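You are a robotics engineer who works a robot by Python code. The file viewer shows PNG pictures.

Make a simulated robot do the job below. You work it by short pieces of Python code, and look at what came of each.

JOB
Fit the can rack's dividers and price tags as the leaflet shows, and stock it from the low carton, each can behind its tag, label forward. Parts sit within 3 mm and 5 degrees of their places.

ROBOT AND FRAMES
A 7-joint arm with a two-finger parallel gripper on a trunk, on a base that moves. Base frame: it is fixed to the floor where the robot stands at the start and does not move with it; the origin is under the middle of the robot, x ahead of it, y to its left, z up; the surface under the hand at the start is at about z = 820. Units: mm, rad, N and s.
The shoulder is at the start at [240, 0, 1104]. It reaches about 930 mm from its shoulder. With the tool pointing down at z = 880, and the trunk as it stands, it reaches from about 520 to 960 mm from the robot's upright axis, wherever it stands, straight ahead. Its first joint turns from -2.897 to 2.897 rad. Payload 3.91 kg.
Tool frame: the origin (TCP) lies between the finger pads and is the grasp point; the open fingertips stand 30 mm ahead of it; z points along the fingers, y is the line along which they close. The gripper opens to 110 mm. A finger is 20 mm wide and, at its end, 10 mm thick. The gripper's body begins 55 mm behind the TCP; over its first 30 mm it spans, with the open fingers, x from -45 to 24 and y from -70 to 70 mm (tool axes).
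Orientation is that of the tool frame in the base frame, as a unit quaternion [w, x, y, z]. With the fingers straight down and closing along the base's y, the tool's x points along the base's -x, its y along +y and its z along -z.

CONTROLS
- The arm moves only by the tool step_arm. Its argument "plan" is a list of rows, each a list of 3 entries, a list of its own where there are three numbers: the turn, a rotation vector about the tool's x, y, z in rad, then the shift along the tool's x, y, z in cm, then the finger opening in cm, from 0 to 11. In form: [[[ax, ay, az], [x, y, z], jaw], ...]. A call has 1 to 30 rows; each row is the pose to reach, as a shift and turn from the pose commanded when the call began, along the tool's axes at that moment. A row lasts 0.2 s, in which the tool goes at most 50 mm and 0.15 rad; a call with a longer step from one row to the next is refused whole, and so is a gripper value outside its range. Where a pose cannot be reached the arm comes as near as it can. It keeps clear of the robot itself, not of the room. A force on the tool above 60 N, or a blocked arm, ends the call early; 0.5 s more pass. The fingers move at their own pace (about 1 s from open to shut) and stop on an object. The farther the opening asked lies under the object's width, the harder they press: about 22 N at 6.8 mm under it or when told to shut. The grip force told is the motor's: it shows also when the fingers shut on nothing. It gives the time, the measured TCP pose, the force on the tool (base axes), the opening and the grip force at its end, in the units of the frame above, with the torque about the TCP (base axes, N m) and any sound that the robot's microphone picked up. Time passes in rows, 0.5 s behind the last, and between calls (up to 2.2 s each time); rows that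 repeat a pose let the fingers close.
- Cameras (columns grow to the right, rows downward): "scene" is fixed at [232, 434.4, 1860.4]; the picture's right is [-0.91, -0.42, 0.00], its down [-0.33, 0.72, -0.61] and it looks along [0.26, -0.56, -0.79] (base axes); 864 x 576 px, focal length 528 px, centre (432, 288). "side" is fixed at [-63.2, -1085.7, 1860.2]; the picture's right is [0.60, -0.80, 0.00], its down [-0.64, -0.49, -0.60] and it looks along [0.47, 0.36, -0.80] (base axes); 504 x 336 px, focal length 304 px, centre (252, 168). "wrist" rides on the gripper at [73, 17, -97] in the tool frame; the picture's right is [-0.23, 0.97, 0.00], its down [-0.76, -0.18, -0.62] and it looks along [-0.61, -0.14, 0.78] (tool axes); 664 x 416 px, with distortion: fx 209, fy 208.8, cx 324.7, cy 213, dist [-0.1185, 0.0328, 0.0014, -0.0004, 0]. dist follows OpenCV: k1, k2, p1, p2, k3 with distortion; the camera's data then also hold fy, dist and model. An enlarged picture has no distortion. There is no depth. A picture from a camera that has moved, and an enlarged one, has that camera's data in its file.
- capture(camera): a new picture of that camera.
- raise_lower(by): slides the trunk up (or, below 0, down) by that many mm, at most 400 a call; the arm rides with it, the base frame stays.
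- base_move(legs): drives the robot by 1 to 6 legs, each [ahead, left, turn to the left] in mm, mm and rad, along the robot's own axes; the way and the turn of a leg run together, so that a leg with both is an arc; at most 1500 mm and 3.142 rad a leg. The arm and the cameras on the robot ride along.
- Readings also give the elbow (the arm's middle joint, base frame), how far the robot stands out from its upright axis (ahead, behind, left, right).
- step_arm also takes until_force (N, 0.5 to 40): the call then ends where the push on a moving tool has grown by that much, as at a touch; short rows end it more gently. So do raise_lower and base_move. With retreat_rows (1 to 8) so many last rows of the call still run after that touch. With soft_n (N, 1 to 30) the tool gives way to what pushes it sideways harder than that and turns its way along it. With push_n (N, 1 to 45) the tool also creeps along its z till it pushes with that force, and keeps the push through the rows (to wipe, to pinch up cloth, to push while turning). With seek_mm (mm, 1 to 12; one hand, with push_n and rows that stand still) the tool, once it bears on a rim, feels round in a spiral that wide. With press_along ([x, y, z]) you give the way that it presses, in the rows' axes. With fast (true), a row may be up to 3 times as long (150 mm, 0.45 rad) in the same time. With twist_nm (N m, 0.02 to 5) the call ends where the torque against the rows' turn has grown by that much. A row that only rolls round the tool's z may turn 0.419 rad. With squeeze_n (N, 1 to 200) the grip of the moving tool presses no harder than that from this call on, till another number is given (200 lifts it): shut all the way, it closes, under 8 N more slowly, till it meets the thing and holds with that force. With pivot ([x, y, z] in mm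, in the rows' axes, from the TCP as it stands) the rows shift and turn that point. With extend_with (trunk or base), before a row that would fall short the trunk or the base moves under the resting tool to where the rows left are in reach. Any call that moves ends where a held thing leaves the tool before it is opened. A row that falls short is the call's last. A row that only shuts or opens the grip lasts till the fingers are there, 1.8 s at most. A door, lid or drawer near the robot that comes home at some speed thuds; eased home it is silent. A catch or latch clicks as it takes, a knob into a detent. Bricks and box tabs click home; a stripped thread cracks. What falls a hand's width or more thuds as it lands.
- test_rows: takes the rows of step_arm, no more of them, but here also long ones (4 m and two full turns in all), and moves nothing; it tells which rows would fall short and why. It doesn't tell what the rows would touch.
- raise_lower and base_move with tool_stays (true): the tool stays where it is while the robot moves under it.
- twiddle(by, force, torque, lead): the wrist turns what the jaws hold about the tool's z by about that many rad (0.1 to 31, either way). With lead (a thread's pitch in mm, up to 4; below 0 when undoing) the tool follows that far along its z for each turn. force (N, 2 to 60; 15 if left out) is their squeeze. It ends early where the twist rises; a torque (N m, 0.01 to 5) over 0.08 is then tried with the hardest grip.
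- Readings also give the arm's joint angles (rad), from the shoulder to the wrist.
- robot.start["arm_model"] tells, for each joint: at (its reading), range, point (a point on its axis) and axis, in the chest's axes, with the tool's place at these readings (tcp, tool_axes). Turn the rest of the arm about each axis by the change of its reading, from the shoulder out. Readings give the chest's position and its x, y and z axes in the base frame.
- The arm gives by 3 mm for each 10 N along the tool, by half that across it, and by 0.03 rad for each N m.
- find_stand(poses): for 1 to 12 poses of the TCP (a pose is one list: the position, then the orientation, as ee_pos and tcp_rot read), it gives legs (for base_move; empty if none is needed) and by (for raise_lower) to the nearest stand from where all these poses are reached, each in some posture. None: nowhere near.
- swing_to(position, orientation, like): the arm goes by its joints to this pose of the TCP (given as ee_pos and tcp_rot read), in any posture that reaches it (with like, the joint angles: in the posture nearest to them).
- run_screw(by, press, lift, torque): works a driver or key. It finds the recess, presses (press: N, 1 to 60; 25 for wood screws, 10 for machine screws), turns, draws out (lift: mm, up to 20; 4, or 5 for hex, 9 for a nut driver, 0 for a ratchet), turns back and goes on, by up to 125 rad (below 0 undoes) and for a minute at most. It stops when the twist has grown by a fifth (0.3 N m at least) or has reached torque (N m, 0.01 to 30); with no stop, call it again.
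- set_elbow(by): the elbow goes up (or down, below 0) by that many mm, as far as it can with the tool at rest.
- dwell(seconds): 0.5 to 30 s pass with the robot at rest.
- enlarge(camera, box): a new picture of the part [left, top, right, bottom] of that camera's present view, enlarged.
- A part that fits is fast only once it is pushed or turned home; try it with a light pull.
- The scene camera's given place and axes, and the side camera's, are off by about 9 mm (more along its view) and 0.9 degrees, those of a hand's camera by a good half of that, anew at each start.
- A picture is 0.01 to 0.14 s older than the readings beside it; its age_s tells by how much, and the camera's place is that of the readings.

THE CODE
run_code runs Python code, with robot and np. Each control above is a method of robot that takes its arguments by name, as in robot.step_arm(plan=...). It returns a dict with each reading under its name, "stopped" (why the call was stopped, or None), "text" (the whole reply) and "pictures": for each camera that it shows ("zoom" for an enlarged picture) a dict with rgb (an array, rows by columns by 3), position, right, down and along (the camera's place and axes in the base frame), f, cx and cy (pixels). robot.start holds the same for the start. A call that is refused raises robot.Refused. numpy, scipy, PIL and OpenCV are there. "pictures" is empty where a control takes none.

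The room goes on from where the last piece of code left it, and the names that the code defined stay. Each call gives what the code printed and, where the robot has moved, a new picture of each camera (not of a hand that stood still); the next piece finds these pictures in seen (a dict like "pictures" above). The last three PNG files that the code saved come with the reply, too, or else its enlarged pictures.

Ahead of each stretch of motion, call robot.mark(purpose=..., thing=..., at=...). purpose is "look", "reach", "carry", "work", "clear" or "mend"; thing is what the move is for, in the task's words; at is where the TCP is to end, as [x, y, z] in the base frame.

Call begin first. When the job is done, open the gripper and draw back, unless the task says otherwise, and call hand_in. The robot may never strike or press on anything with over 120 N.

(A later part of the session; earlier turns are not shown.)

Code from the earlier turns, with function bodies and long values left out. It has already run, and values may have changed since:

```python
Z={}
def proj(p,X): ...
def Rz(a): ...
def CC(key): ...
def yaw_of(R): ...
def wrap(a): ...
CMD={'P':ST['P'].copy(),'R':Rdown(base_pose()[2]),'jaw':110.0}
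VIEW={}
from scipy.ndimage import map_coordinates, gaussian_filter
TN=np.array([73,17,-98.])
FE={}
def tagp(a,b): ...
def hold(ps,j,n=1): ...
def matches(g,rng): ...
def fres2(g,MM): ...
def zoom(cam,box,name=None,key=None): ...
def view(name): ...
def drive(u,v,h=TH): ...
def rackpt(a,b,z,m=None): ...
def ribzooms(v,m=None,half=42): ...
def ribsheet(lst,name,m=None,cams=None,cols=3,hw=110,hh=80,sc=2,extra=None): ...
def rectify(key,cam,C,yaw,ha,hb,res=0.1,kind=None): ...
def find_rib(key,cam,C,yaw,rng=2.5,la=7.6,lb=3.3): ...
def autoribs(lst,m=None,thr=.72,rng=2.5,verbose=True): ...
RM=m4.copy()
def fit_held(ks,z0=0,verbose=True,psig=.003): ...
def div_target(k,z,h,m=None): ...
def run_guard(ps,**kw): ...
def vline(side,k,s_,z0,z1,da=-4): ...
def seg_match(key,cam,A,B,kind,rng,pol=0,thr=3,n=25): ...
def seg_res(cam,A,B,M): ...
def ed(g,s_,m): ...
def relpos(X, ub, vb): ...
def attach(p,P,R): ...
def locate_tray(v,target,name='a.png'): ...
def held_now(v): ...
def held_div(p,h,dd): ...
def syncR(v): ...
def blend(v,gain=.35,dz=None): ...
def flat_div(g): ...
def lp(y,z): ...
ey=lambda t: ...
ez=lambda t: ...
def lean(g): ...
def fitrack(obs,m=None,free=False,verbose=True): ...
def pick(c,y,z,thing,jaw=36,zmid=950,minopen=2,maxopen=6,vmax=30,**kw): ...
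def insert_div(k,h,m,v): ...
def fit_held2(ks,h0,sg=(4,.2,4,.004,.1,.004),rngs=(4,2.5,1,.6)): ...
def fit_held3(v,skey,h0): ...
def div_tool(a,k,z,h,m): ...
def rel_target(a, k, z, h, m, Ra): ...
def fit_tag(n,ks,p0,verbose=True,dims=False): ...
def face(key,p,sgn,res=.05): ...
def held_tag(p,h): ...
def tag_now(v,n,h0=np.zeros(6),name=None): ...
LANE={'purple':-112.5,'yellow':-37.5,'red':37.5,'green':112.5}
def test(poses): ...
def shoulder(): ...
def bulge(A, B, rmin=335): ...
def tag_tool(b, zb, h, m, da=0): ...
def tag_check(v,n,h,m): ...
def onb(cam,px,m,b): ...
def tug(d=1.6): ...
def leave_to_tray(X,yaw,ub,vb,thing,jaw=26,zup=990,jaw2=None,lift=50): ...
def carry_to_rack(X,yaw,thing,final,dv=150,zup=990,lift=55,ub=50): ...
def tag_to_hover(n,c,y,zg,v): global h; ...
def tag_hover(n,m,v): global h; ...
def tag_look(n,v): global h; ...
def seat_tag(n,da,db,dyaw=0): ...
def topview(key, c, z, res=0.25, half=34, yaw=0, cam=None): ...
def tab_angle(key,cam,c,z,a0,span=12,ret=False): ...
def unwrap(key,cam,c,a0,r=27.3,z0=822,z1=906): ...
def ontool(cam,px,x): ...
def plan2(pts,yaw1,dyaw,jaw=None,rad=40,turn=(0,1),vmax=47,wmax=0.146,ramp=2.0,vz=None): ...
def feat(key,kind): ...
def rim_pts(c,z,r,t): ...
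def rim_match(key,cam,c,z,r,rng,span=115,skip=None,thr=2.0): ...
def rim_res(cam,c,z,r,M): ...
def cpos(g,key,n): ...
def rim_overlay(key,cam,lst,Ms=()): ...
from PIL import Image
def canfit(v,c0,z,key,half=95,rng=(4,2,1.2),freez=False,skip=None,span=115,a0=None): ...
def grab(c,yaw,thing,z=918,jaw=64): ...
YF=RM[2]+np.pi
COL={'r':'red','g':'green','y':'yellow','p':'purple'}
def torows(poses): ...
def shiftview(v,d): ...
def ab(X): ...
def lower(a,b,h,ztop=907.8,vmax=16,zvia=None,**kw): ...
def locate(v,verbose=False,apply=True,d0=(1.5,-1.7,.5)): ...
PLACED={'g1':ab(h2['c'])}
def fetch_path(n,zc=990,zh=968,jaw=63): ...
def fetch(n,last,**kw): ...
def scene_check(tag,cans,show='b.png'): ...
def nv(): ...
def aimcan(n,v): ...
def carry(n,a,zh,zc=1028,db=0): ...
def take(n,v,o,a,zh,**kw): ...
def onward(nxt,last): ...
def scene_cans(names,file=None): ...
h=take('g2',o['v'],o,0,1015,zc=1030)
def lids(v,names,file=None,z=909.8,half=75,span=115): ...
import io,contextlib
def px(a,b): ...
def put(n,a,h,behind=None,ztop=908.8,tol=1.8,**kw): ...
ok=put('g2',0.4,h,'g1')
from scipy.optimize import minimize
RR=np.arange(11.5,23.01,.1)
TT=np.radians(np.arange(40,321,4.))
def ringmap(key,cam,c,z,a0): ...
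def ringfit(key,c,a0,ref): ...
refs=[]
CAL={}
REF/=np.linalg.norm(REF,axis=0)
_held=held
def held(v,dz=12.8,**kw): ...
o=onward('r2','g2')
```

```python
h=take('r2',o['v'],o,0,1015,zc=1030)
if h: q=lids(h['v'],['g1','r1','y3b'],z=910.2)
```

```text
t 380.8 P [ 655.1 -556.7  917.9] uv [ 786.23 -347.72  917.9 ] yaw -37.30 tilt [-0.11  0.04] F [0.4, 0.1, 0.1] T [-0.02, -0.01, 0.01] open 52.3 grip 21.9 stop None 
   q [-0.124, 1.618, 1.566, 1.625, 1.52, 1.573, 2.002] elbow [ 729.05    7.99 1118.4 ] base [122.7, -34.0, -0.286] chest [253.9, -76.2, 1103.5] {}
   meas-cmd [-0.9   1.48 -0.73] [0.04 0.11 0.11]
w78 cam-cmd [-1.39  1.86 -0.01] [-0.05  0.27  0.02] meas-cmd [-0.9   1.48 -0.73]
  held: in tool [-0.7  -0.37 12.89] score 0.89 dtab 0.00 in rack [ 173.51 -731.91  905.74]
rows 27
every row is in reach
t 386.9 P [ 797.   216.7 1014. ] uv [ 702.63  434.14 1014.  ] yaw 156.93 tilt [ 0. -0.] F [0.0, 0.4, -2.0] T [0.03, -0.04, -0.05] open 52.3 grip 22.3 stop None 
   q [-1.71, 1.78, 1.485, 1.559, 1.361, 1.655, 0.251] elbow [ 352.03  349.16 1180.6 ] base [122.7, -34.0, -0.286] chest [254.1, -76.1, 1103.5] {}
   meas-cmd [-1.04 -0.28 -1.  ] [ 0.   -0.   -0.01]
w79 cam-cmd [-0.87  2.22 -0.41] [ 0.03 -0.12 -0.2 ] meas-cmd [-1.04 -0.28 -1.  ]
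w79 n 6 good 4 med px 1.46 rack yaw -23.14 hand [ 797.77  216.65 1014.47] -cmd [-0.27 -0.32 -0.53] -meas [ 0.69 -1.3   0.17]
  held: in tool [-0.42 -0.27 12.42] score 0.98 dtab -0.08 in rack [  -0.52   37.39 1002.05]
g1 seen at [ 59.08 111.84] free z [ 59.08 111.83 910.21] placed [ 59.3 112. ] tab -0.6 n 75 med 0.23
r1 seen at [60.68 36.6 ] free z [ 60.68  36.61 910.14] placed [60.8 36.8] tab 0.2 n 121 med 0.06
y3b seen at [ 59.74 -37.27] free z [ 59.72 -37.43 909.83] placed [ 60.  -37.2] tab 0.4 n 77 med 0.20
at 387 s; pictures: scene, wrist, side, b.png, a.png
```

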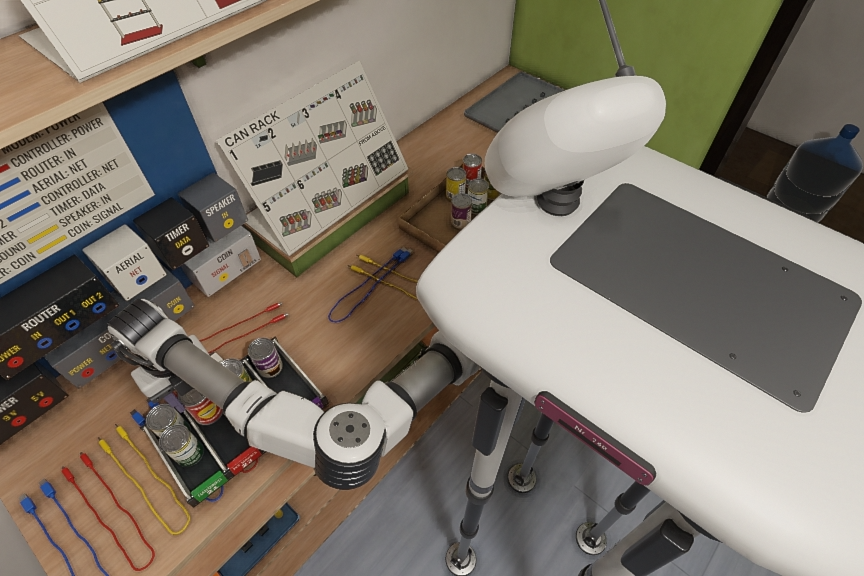

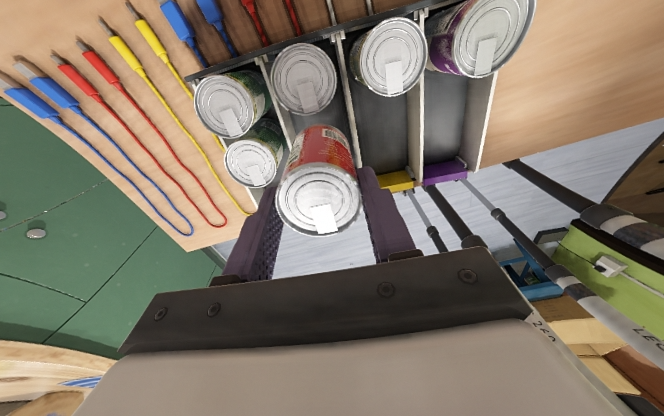

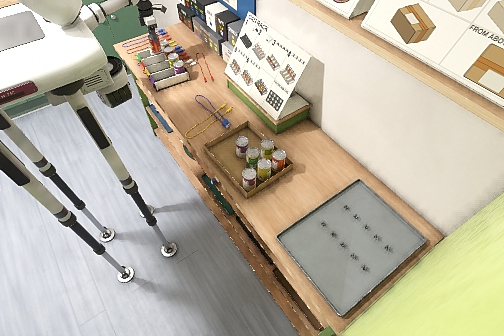

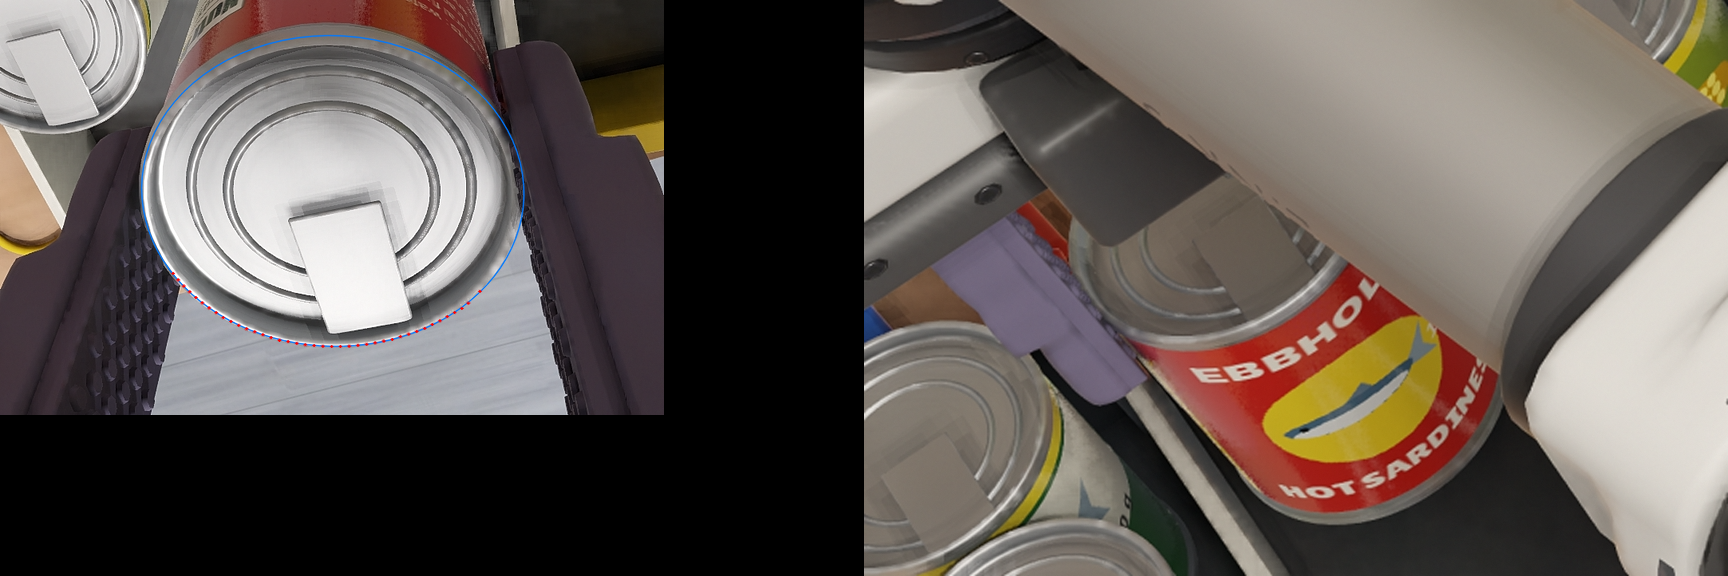

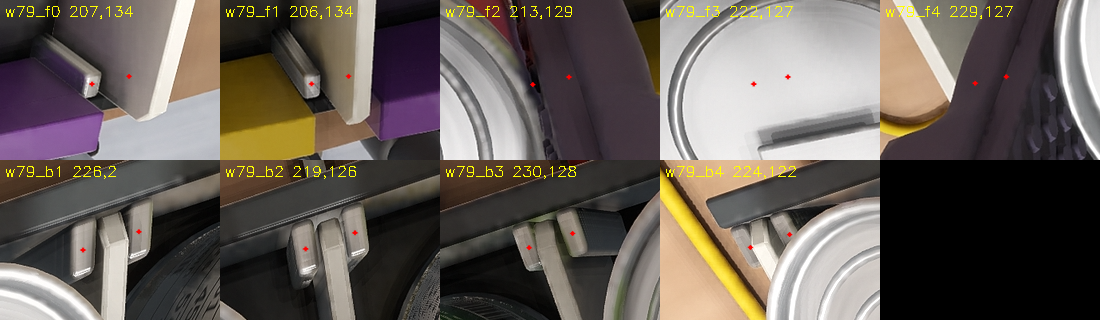

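```python
ok=put('r2',0.5,h,'r1',ztop=909.0); print(ok)
if ok: o=onward('y3','r2'); scene_cans(['r1','g2','r2'])
```

```text
t 389.0 P [797.5 217.5 923.1] uv [702.89 435.05 923.1 ] yaw 157.40 tilt [0.13 0.09] F [-0.7, 0.4, 0.2] T [0.03, -0.03, -0.02] open 52.3 grip 21.4 stop None 
   q [-1.716, 1.651, 1.592, 1.602, 1.492, 1.546, 0.222] elbow [ 350.35  357.63 1131.6 ] base [122.7, -34.0, -0.286] chest [254.8, -75.7, 1104.5] {}
   meas-cmd [-1.27  1.13  1.68] [ 0.09 -0.14  0.38]
w80 cam-cmd [-0.41  2.53  0.74] [ 0.08 -0.11  0.19] meas-cmd [-1.27  1.13  1.68]
r1 seen at [60.65 35.81] free z [ 60.66  35.89 909.68] placed [60.8 36.8] tab 0.1 n 112 med 0.74
by the can behind [0.15 0.99]
  held: in tool [-0.38 -0.27 12.36] score 0.98 dtab -0.16 in rack [  0.52  38.72 909.75]
error [0.02 1.22] tab 0.11 Fz 0.2
True
rows 29
every row is in reach
opened 63.4 [1.2, 0.5, 0.1]
t 396.0 P [ 636.8 -628.5  967.7] uv [ 789.08 -421.76  967.7 ] yaw -64.42 tilt [-0.39  0.24] F [0.1, 0.2, -0.8] T [-0.04, 0.03, 0.02] open 63.4 grip 0.1 stop None 
   q [0.091, 1.676, 1.518, 1.372, 1.471, 1.644, 2.508] elbow [ 716.34  -69.51 1145.3 ] base [122.8, -33.9, -0.286] chest [254.8, -75.7, 1104.4] {}
   meas-cmd [ 0.77  1.54 -0.3 ] [0.24 0.39 0.15]
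w81 cam-cmd [0.59 1.66 0.91] [0.12 0.48 0.11] meas-cmd [ 0.77  1.54 -0.3 ]
w81_t c [ 635.75 -631.91  905.94] n 76 rms 0.22 med 0.13 ('tab -64.31', array([-6.8,  7. ]))
w81_t c [ 635.78 -632.13  905.6 ] n 76 rms 0.26 med 0.11 ('tab -64.32', array([-6.8,  7. ]))
aim ok True
r1 scene [61.22 37.16] wrist [60.8 36.8] tab 0.3 n 77 med 0.32
g2 scene [  2.06 112.53] wrist [  1.43 112.56] tab -0.4 n 76 med 0.25
r2 scene [ 1.12 38.86] wrist [ 0.52 38.72] tab 0.5 n 77 med 0.20
at 396 s; pictures: scene, wrist, side, a.png, b.png
```

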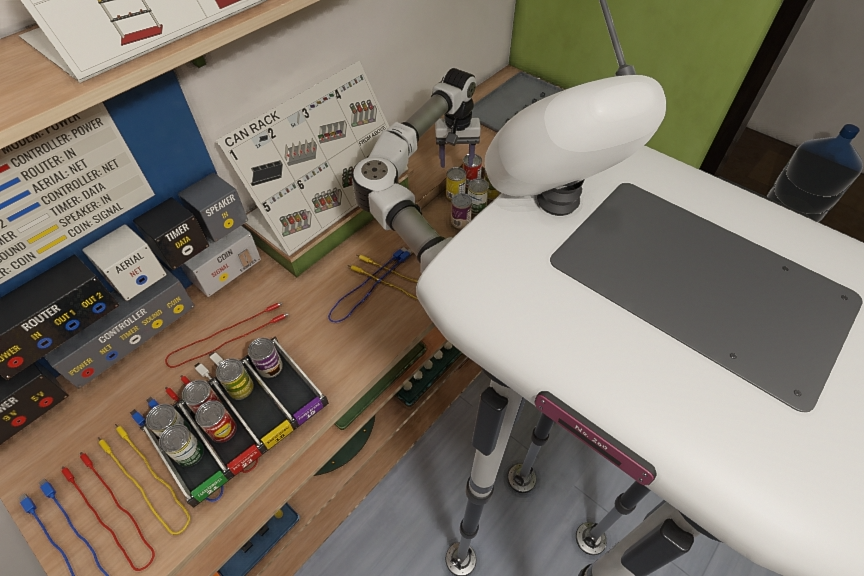

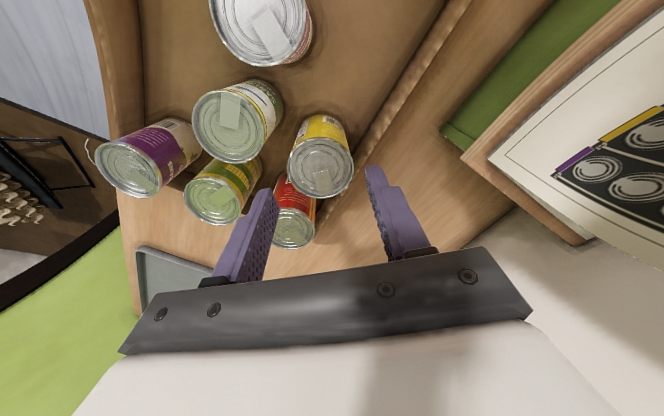

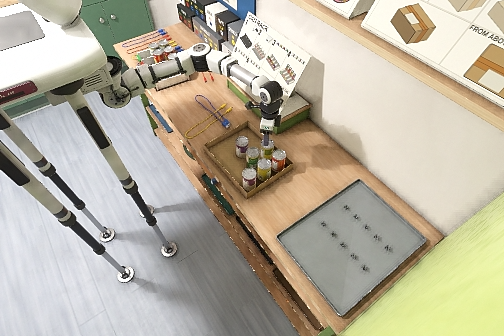

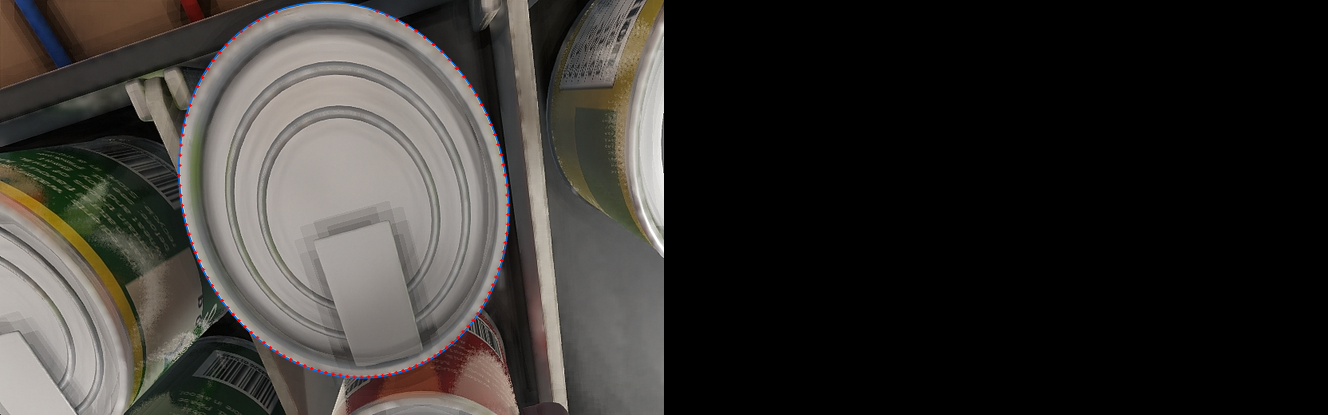

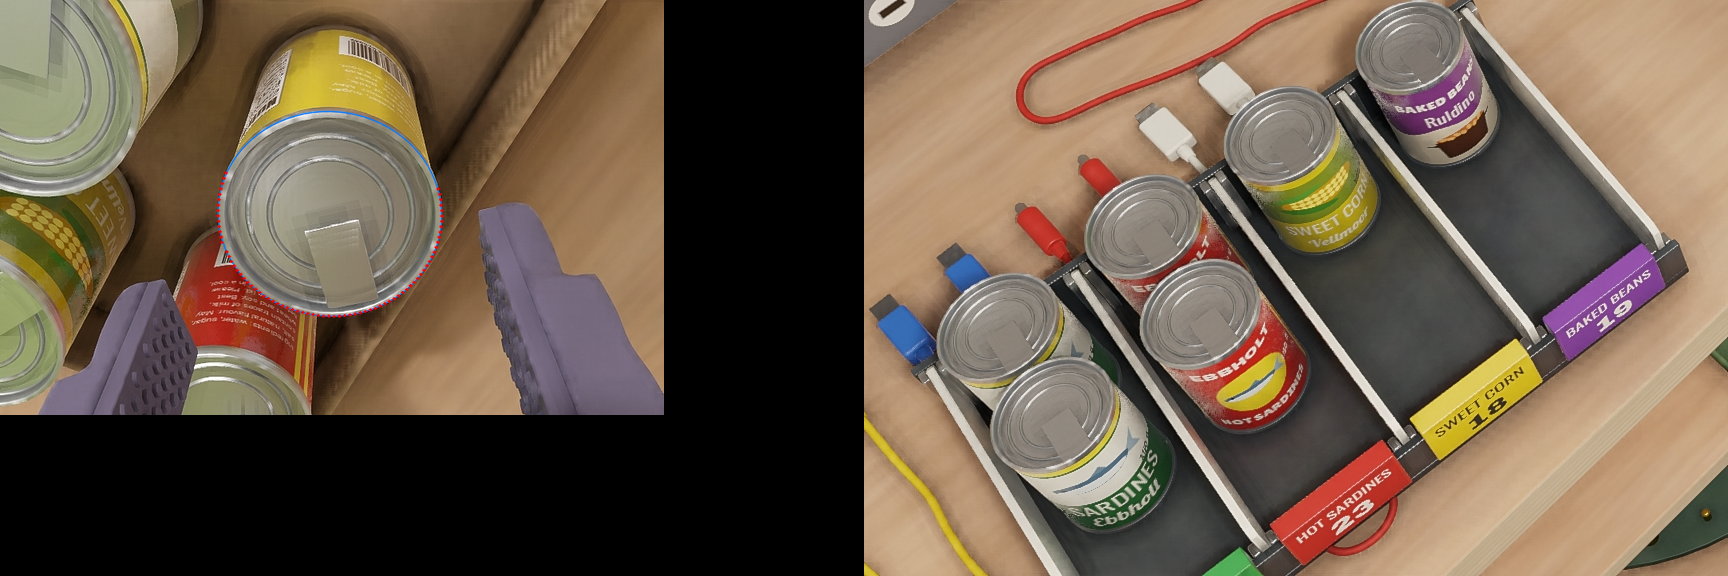

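```python
def carry(n,a,zh,zc=1028,db=0):
    tgt=rackpt(a,LANE[COL[n[0]]]+db,zh); zc=max(zc,zh); A=np.array([*CMD['P'][:2],zc]); B=np.array([*tgt[:2],zc])
    dy=(YF-yaw_of(CMD['R']))%(2*np.pi)
    pts=[A]+bulge(A,B)+[B,tgt]
    L=np.sum(np.linalg.norm(np.diff(np.array([CMD['P']]+pts),axis=0),axis=1))
    return tgt,plan2(pts,YF,dy,rad=[38]+[120]*(len(pts)-3)+[60],turn=(45/L,1-5/L),wmax=.148)
h=take('y3',o['v'],o,0,1015,zc=1030)
if h: q=lids(h['v'],['r1','y3b','p1'],z=910.2)
```

```text
t 398.1 P [ 635.8 -631.2  919.2] uv [ 788.89 -424.63  919.2 ] yaw -64.27 tilt [-0.1   0.06] F [-0.6, 0.1, -1.3] T [0.02, -0.04, 0.01] open 52.3 grip 22.8 stop None 
   q [0.094, 1.616, 1.574, 1.382, 1.525, 1.578, 2.499] elbow [ 719.91  -70.64 1119.9 ] base [122.8, -34.0, -0.286] chest [254.8, -75.7, 1104.4] {}
   meas-cmd [0.02 0.93 0.8 ] [0.06 0.1  0.05]
w82 cam-cmd [0.74 2.07 1.53] [ 0.02  0.12 -0.15] meas-cmd [0.02 0.93 0.8 ]
  held: in tool [ 1.16 -0.31 13.38] score 0.87 dtab -0.34 in rack [ 182.25 -806.78  905.02]
rows 30
every row is in reach
t 404.6 P [ 769.   149.4 1015.5] uv [ 694.9   361.66 1015.5 ] yaw 157.16 tilt [-0.05 -0.22] F [0.8, -1.4, -1.5] T [-0.04, -0.03, -0.04] open 52.3 grip 22.3 stop None 
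   q [-1.761, 1.799, 1.45, 1.799, 1.318, 1.632, 0.051] elbow [ 336.74  349.74 1187.8 ] base [122.8, -34.0, -0.286] chest [255.5, -76.4, 1103.4] {}
   meas-cmd [0.34 1.43 0.5 ] [-0.22  0.05  0.22]
w83 cam-cmd [-0.47  1.88  0.55] [-0.18 -0.01  0.17] meas-cmd [0.34 1.43 0.5 ]
w83 n 6 good 4 med px 1.48 rack yaw -23.11 hand [ 770.12  148.37 1015.3 ] -cmd [1.46 0.4  0.3 ] -meas [ 1.52 -1.26 -0.22]
  held: in tool [ 1.05 -0.29 13.47] score 0.98 dtab -0.22 in rack [   2.25  -36.31 1001.83]
r1 seen at [61.06 36.79] free z [ 61.06  36.78 910.23] placed [60.8 36.8] tab 0.0 n 76 med 0.13
y3b seen at [ 60.22 -37.29] free z [ 60.22 -37.28 910.1 ] placed [ 60.  -37.2] tab 0.1 n 121 med 0.09
p1 seen at [  60.6  -111.69] free z [  60.56 -111.94  909.61] placed [  60.4 -111.6] tab 0.2 n 77 med 0.44
at 405 s; pictures: scene, wrist, side, b.png, a.png
```

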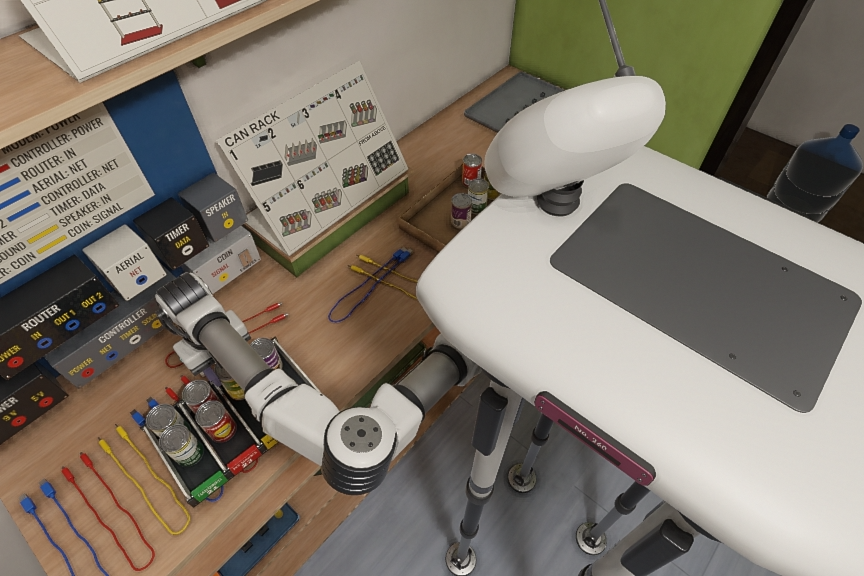

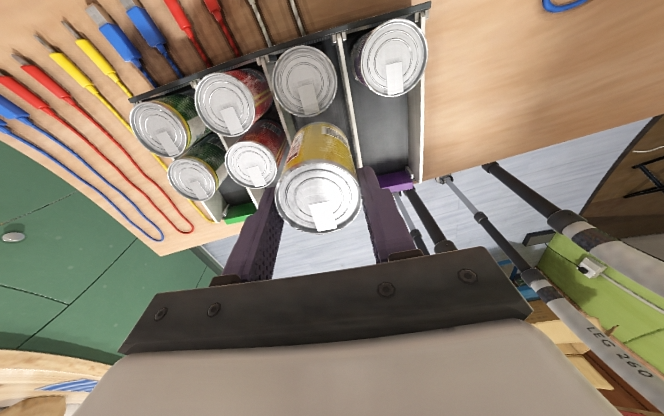

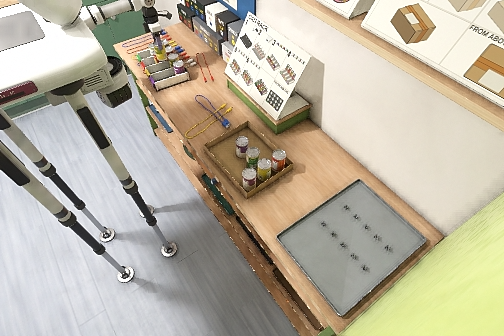

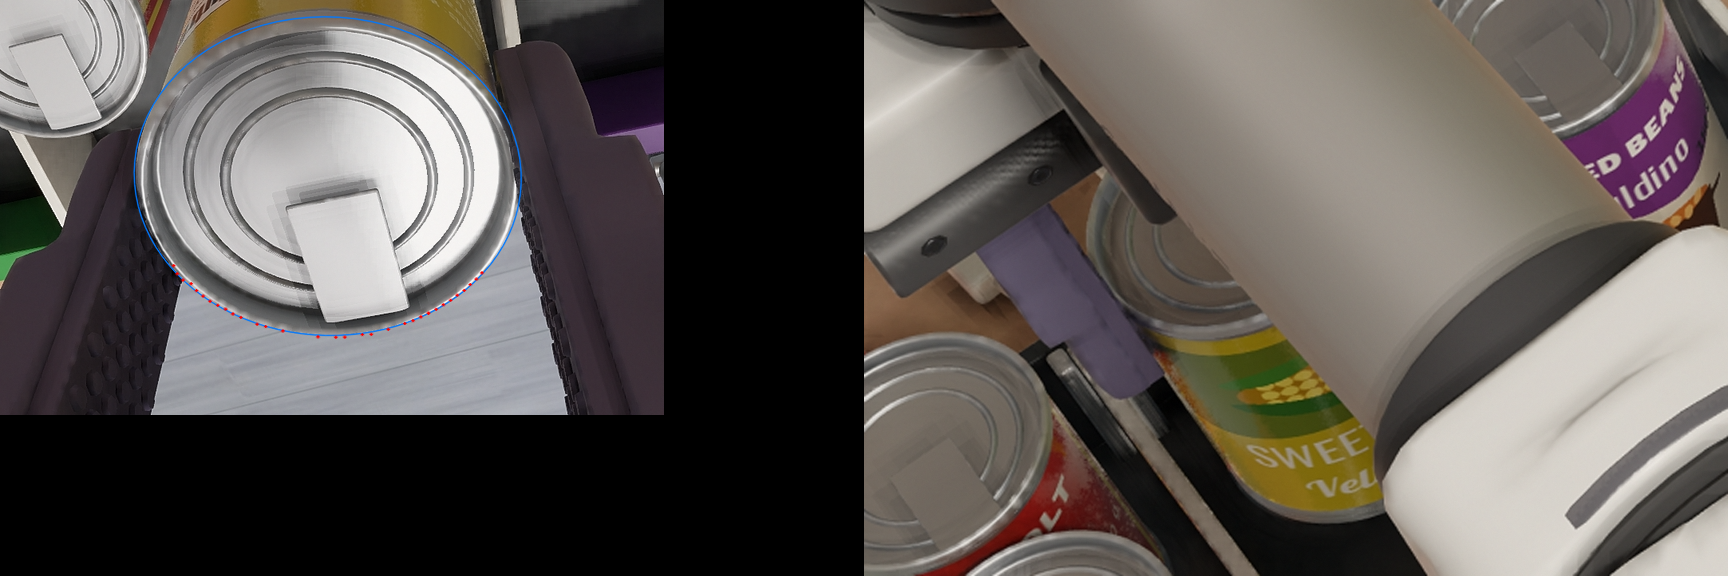

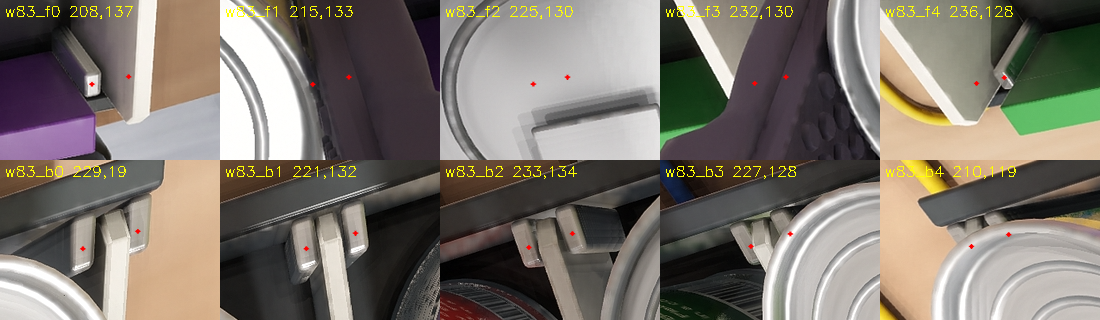

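```python
ok=put('y3',0.3,h,'y3b',ztop=909.0); print(ok)
if ok: o=onward('p2','y3'); scene_cans(['y3b','r2','y3'])
```

```text
t 406.7 P [766.8 149.8 923.2] uv [692.68 361.41 923.2 ] yaw 157.04 tilt [-0.02 -0.11] F [0.2, -0.6, 0.4] T [0.0, -0.05, 0.0] open 52.3 grip 21.9 stop None 
   q [-1.766, 1.691, 1.597, 1.855, 1.461, 1.51, 0.028] elbow [ 333.96  358.41 1145.6 ] base [122.8, -34.0, -0.286] chest [255.4, -76.5, 1103.4] {}
   meas-cmd [-1.06  1.81  0.73] [-0.11  0.02 -0.11]
w84 cam-cmd [-1.21  2.05  1.79] [-0.13 -0.04 -0.34] meas-cmd [-1.06  1.81  0.73]
y3b seen at [ 60.53 -37.91] free z [ 60.55 -37.8  909.53] placed [ 60.  -37.2] tab -0.1 n 110 med 0.97
by the can behind [-0.53  0.71]
  held: in tool [ 1.04 -0.29 13.46] score 0.98 dtab -0.17 in rack [ -0.16 -36.44 909.53]
error [-0.46  1.06] tab -0.29 Fz 0.4
True
rows 27
every row is in reach
opened 63.3 [1.2, 0.1, 0.8]
t 413.3 P [ 580.1 -536.6  966.1] uv [ 708.61 -349.75  966.1 ] yaw -48.93 tilt [0.26 0.01] F [0.7, -0.5, -0.6] T [-0.05, -0.02, -0.02] open 63.3 grip 0.1 stop None 
   q [-0.129, 1.696, 1.494, 1.831, 1.431, 1.614, 1.998] elbow [ 722.84   10.32 1152.1 ] base [122.7, -33.9, -0.286] chest [255.5, -76.3, 1103.6] {}
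   meas-cmd [-1.75  1.31 -1.9 ] [ 0.01 -0.26 -0.17]
w85 cam-cmd [-1.59  1.45 -1.45] [-0.04 -0.17 -0.32] meas-cmd [-1.75  1.31 -1.9 ]
w85_t c [ 583.7  -538.85  906.82] n 77 rms 1.06 med 0.26 ('tab -48.46', array([-6.9,  7.1]))
w85_t c [ 583.67 -538.79  906.92] n 77 rms 1.07 med 0.22 ('tab -48.45', array([-7.,  7.]))
aim ok True
y3b scene [ 60.25 -36.75] wrist [ 60.  -37.2] tab 0.1 n 77 med 0.38
r2 scene [ 1.11 38.85] wrist [ 0.52 38.72] tab 0.5 n 77 med 0.18
y3 scene [  0.52 -36.64] wrist [ -0.16 -36.44] tab 0.1 n 76 med 0.16
at 413 s; pictures: scene, wrist, side, a.png, b.png
```

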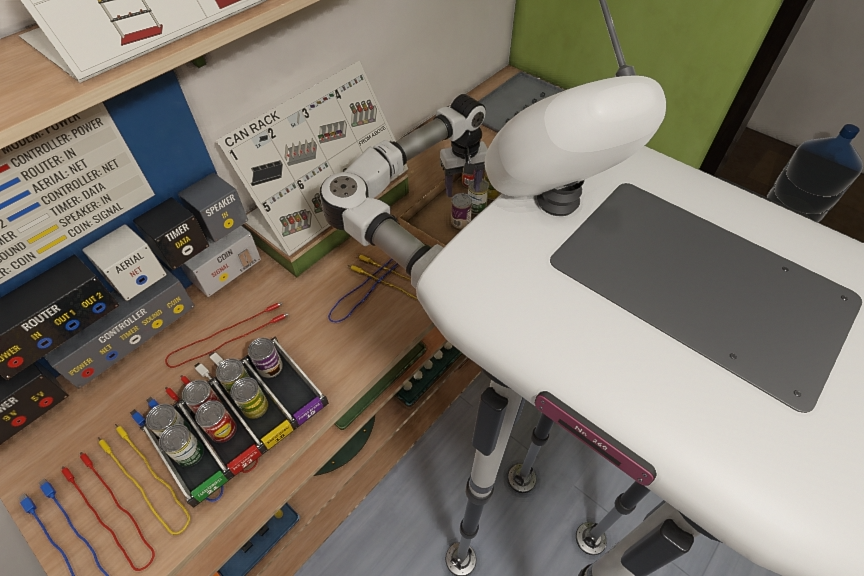

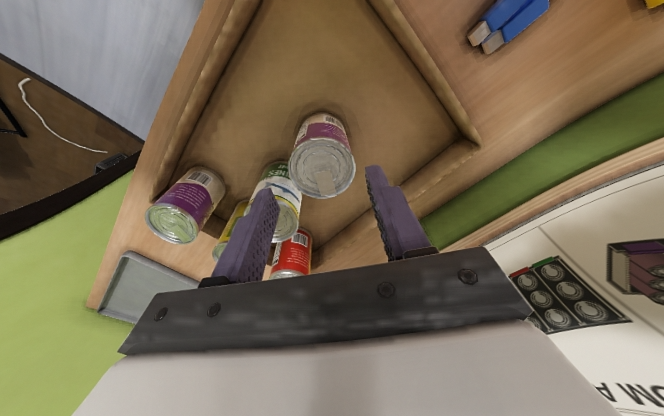

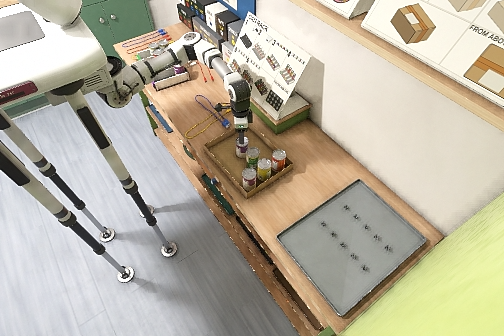

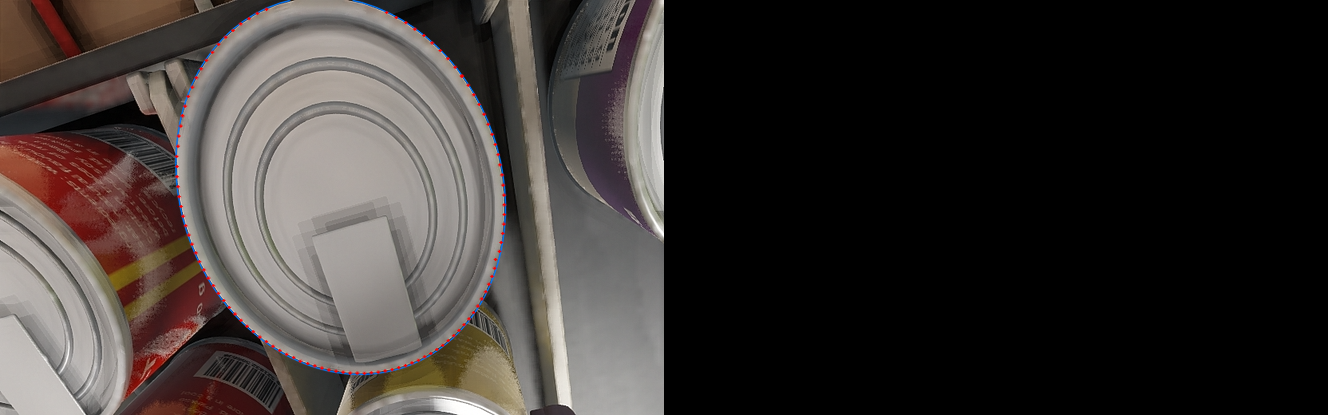

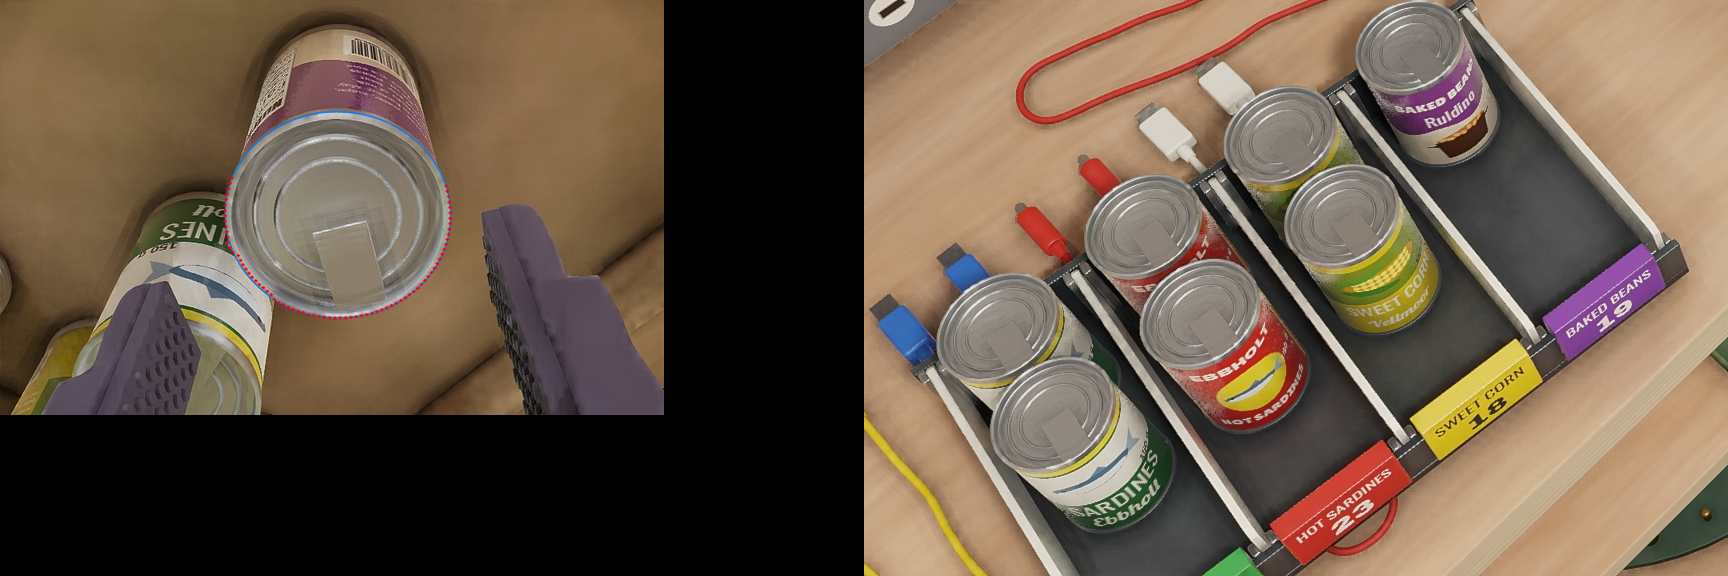

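```python
h=take('p2',o['v'],o,0,1015,zc=1030,db=-.5)
if h: q=lids(h['v'],['y3b','p1'],z=910.2)
```

```text
t 415.3 P [ 582.1 -539.3  918.2] uv [ 711.3  -351.77  918.2 ] yaw -48.52 tilt [ 0.1  -0.05] F [-0.2, 0.5, 0.5] T [-0.01, 0.01, 0.01] open 52.6 grip 22.0 stop None 
   q [-0.127, 1.639, 1.574, 1.84, 1.506, 1.552, 1.988] elbow [ 724.62   10.64 1129.2 ] base [122.8, -34.0, -0.286] chest [255.5, -76.4, 1103.6] {}
   meas-cmd [-1.57 -0.51 -1.52] [-0.05 -0.1  -0.07]
w86 cam-cmd [-1.66  0.31 -1.31] [ 0.01 -0.05 -0.15] meas-cmd [-1.57 -0.51 -1.52]
  held: in tool [ 0.51 -0.29 12.73] score 0.85 dtab 0.29 in rack [  98.26 -741.87  906.99]
rows 28
every row is in reach
t 421.5 P [ 734.6   80.1 1015. ] uv [ 681.6   285.44 1015.  ] yaw 157.04 tilt [-0.02 -0.11] F [0.1, 0.1, -2.8] T [0.02, 0.03, 0.02] open 52.6 grip 21.9 stop None 
   q [-1.785, 1.838, 1.417, 2.019, 1.262, 1.59, -0.145] elbow [ 327.71  343.94 1200.6 ] base [122.7, -34.0, -0.286] chest [254.6, -75.4, 1101.0] {}
   meas-cmd [-4.48  1.6   0.  ] [-0.11  0.02  0.11]
w87 cam-cmd [-3.19  2.57 -0.68] [ 0.03 -0.01  0.02] meas-cmd [-4.48  1.6   0.  ]
w87 n 3 good 2 med px 0.29 rack yaw -23.11 hand [ 736.74   78.37 1014.84] -cmd [-2.34 -0.13 -0.16] -meas [ 1.5  -2.22  0.19]
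  held: in tool [ 0.62 -0.28 12.57] score 0.98 dtab 0.29 in rack [  -1.48 -113.75 1002.27]
y3b seen at [ 60.14 -37.49] free z [ 60.15 -37.61 910.4 ] placed [ 60.  -37.2] tab -0.1 n 77 med 0.15
p1 seen at [  60.51 -112.17] free z [  60.51 -112.15  909.91] placed [  60.4 -111.6] tab 0.1 n 121 med 0.16
at 422 s; pictures: scene, wrist, side, b.png, a.png
```

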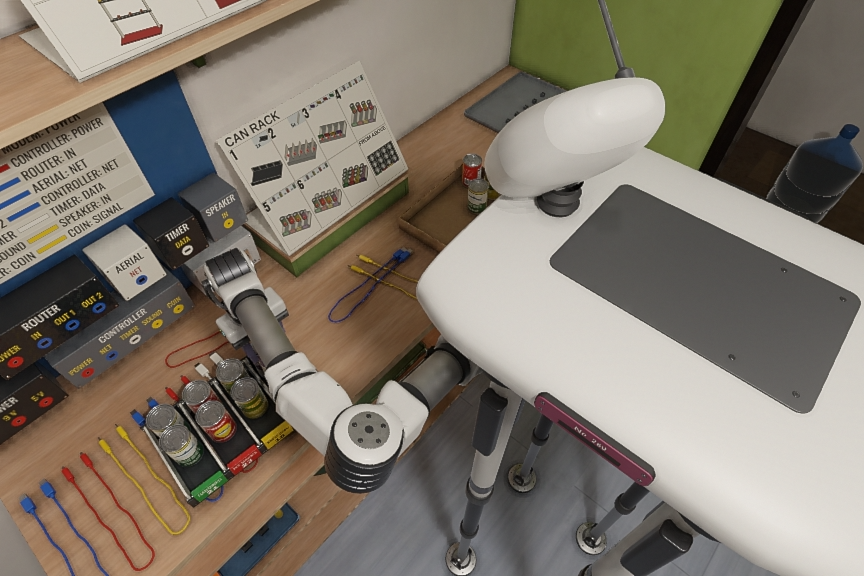

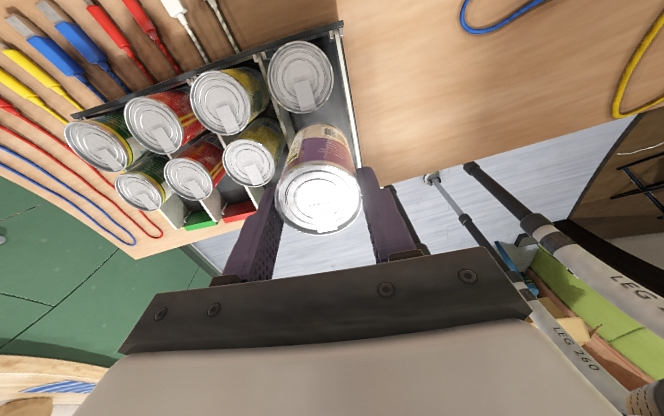

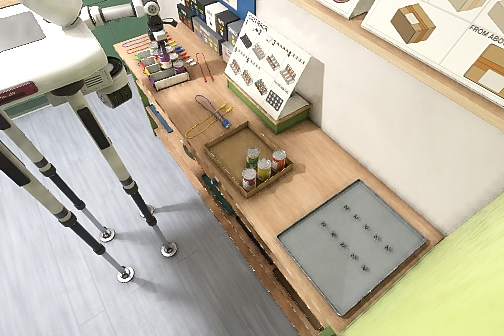

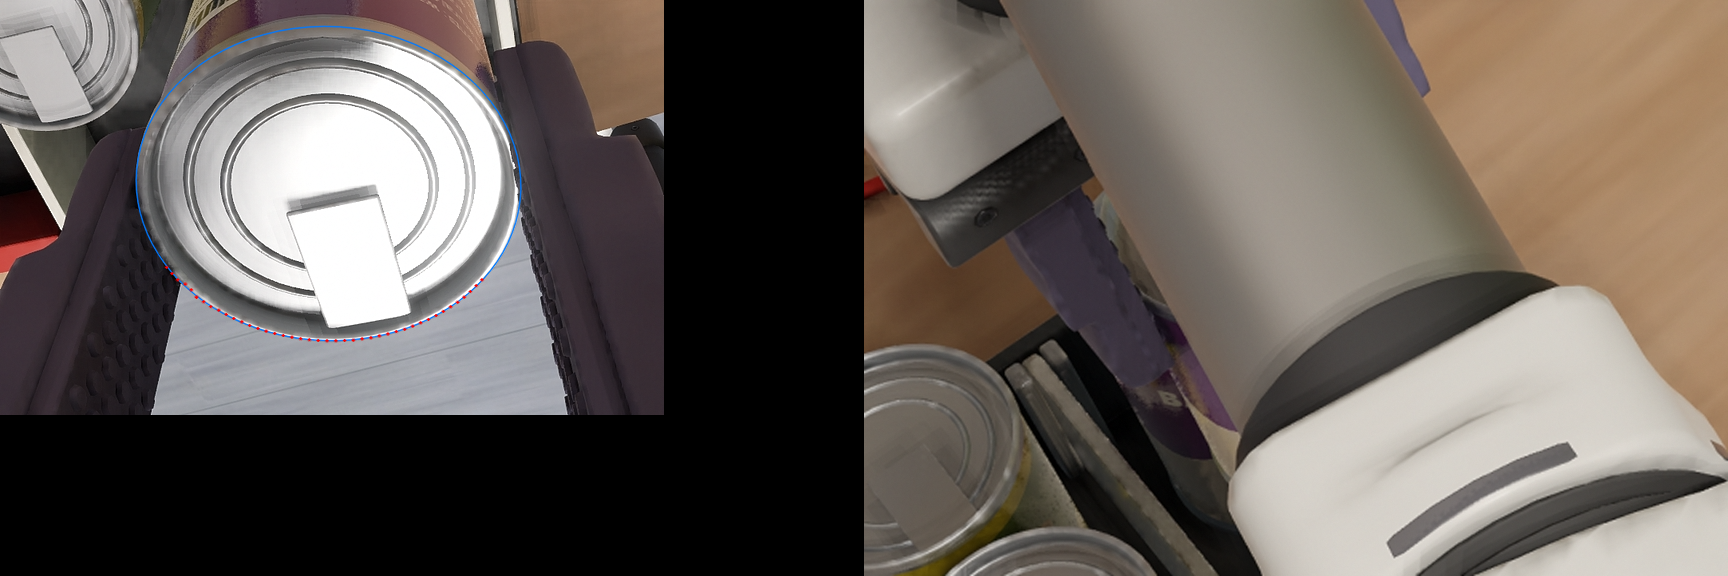

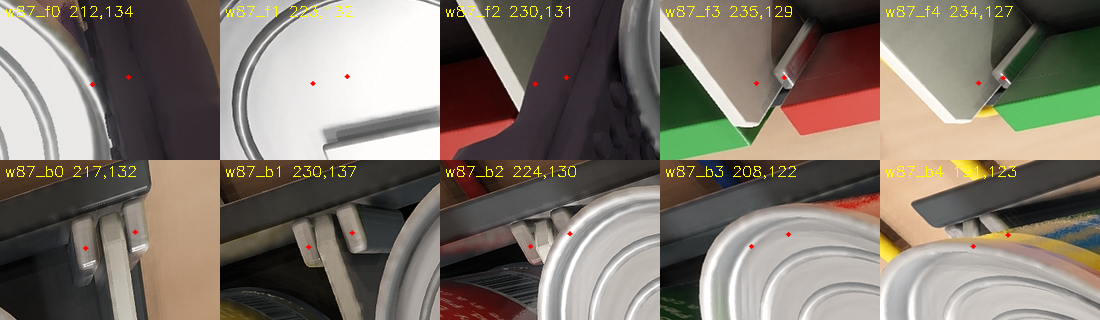

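```python
def put(n,a,h,behind=None,ztop=909.0,tol=1.8,db=-.8,**kw):
    v=h['v']; CMD['P']=VIEW[v]['cP'].copy(); blend(v,gain=.5,dz=0); b=LANE[COL[n[0]]]
    r=lower(a,b+db,h,ztop=ztop,vmax=20,zvia=CMD['P'][2]-7,**kw)
    if r['stopped']: return False
    v2=nv(); d0=VIEW[v]['cP']-(VIEW[v]['Pc']+VIEW[v]['P'])/2
    shiftview(v2,.5*((VIEW[v2]['Pc']+VIEW[v2]['P'])/2+d0-VIEW[v2]['cP']))
    q=lids(v2,[behind],z=910.1,half=120)
    if behind in q: d=PLACED[behind][:2]-q[behind][:2]; print('by the can behind',d); shiftview(v2,Rz(RM[2])@[d[0],d[1],0])
    h2=held(v2,dz=13.2); PLACED[n]=ab(h2['c'])
    e=PLACED[n][:2]-[a,b]; print('error',e,'tab %.2f'%np.degrees(wrap(h2['tab']-YF)),'Fz',r['force'][2])
    return behind in q and np.abs(d).max()<2.5 and np.abs(e).max()<tol and r['force'][2]>-1.2 and PLACED[n][2]<912 and abs(wrap(h2['tab']-YF))<.035
ok=put('p2',0.4,h,'p1'); print(ok)
if ok: o=onward('g3','p2'); scene_cans(['p1','y3','p2'])
```

```text
t 423.6 P [738.   80.2 921.7] uv [684.83 286.5  921.7 ] yaw 157.04 tilt [ 0. -0.] F [0.2, -0.8, 0.2] T [0.0, 0.03, -0.02] open 52.6 grip 21.7 stop None 
   q [-1.766, 1.735, 1.6, 2.065, 1.438, 1.468, -0.176] elbow [ 331.83  355.38 1158.5 ] base [122.7, -34.0, -0.286] chest [254.6, -75.4, 1101.1] {}
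   meas-cmd [-0.65  2.14  0.13] [-0.   0.   0.4]
w88 cam-cmd [-0.    1.87  1.13] [ 0.03 -0.02  0.26] meas-cmd [-0.65  2.14  0.13]
p1 seen at [  60.96 -112.4 ] free z [  61.   -112.32  909.57] placed [  60.4 -111.6] tab 0.2 n 121 med 0.64
by the can behind [-0.56  0.8 ]
  held: in tool [ 0.69 -0.27 12.47] score 0.98 dtab 0.33 in rack [   0.48 -112.36  909.51]
error [0.08 0.14] tab 0.30 Fz 0.2
True
rows 19
every row is in reach
opened 63.5 [0.9, -0.3, 0.4]
t 428.7 P [ 562.2 -609.1  967.2] uv [ 712.04 -424.34  967.2 ] yaw 84.89 tilt [0.08 0.08] F [0.0, -0.1, -0.1] T [-0.01, -0.01, 0.02] open 63.5 grip 0.0 stop None 
   q [0.08, 1.813, 1.632, 1.599, 1.328, 1.508, -0.291] elbow [ 712.69  -65.27 1188.8 ] base [122.7, -34.0, -0.286] chest [254.4, -75.2, 1102.3] {}
   meas-cmd [-0.36  1.49 -0.8 ] [ 0.08 -0.08  0.2 ]
w89 cam-cmd [-0.34  1.73 -1.08] [ 0.22 -0.1   0.11] meas-cmd [-0.36  1.49 -0.8 ]
w89_t c [ 563.42 -610.06  906.43] n 77 rms 0.17 med 0.08 ('tab 84.02', array([-6.9,  6.9]))
w89_t c [ 563.43 -610.03  906.4 ] n 77 rms 0.17 med 0.09 ('tab 84.02', array([-6.9,  6.9]))
aim ok True
p1 scene [  60.8  -111.25] wrist [  60.4 -111.6] tab 0.4 n 75 med 0.28
y3 scene [  0.51 -36.63] wrist [ -0.16 -36.44] tab 0.1 n 76 med 0.14
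p2 scene [   1.26 -112.22] wrist [   0.48 -112.36] tab 0.5 n 76 med 0.18
at 429 s; pictures: scene, wrist, side, b.png
```

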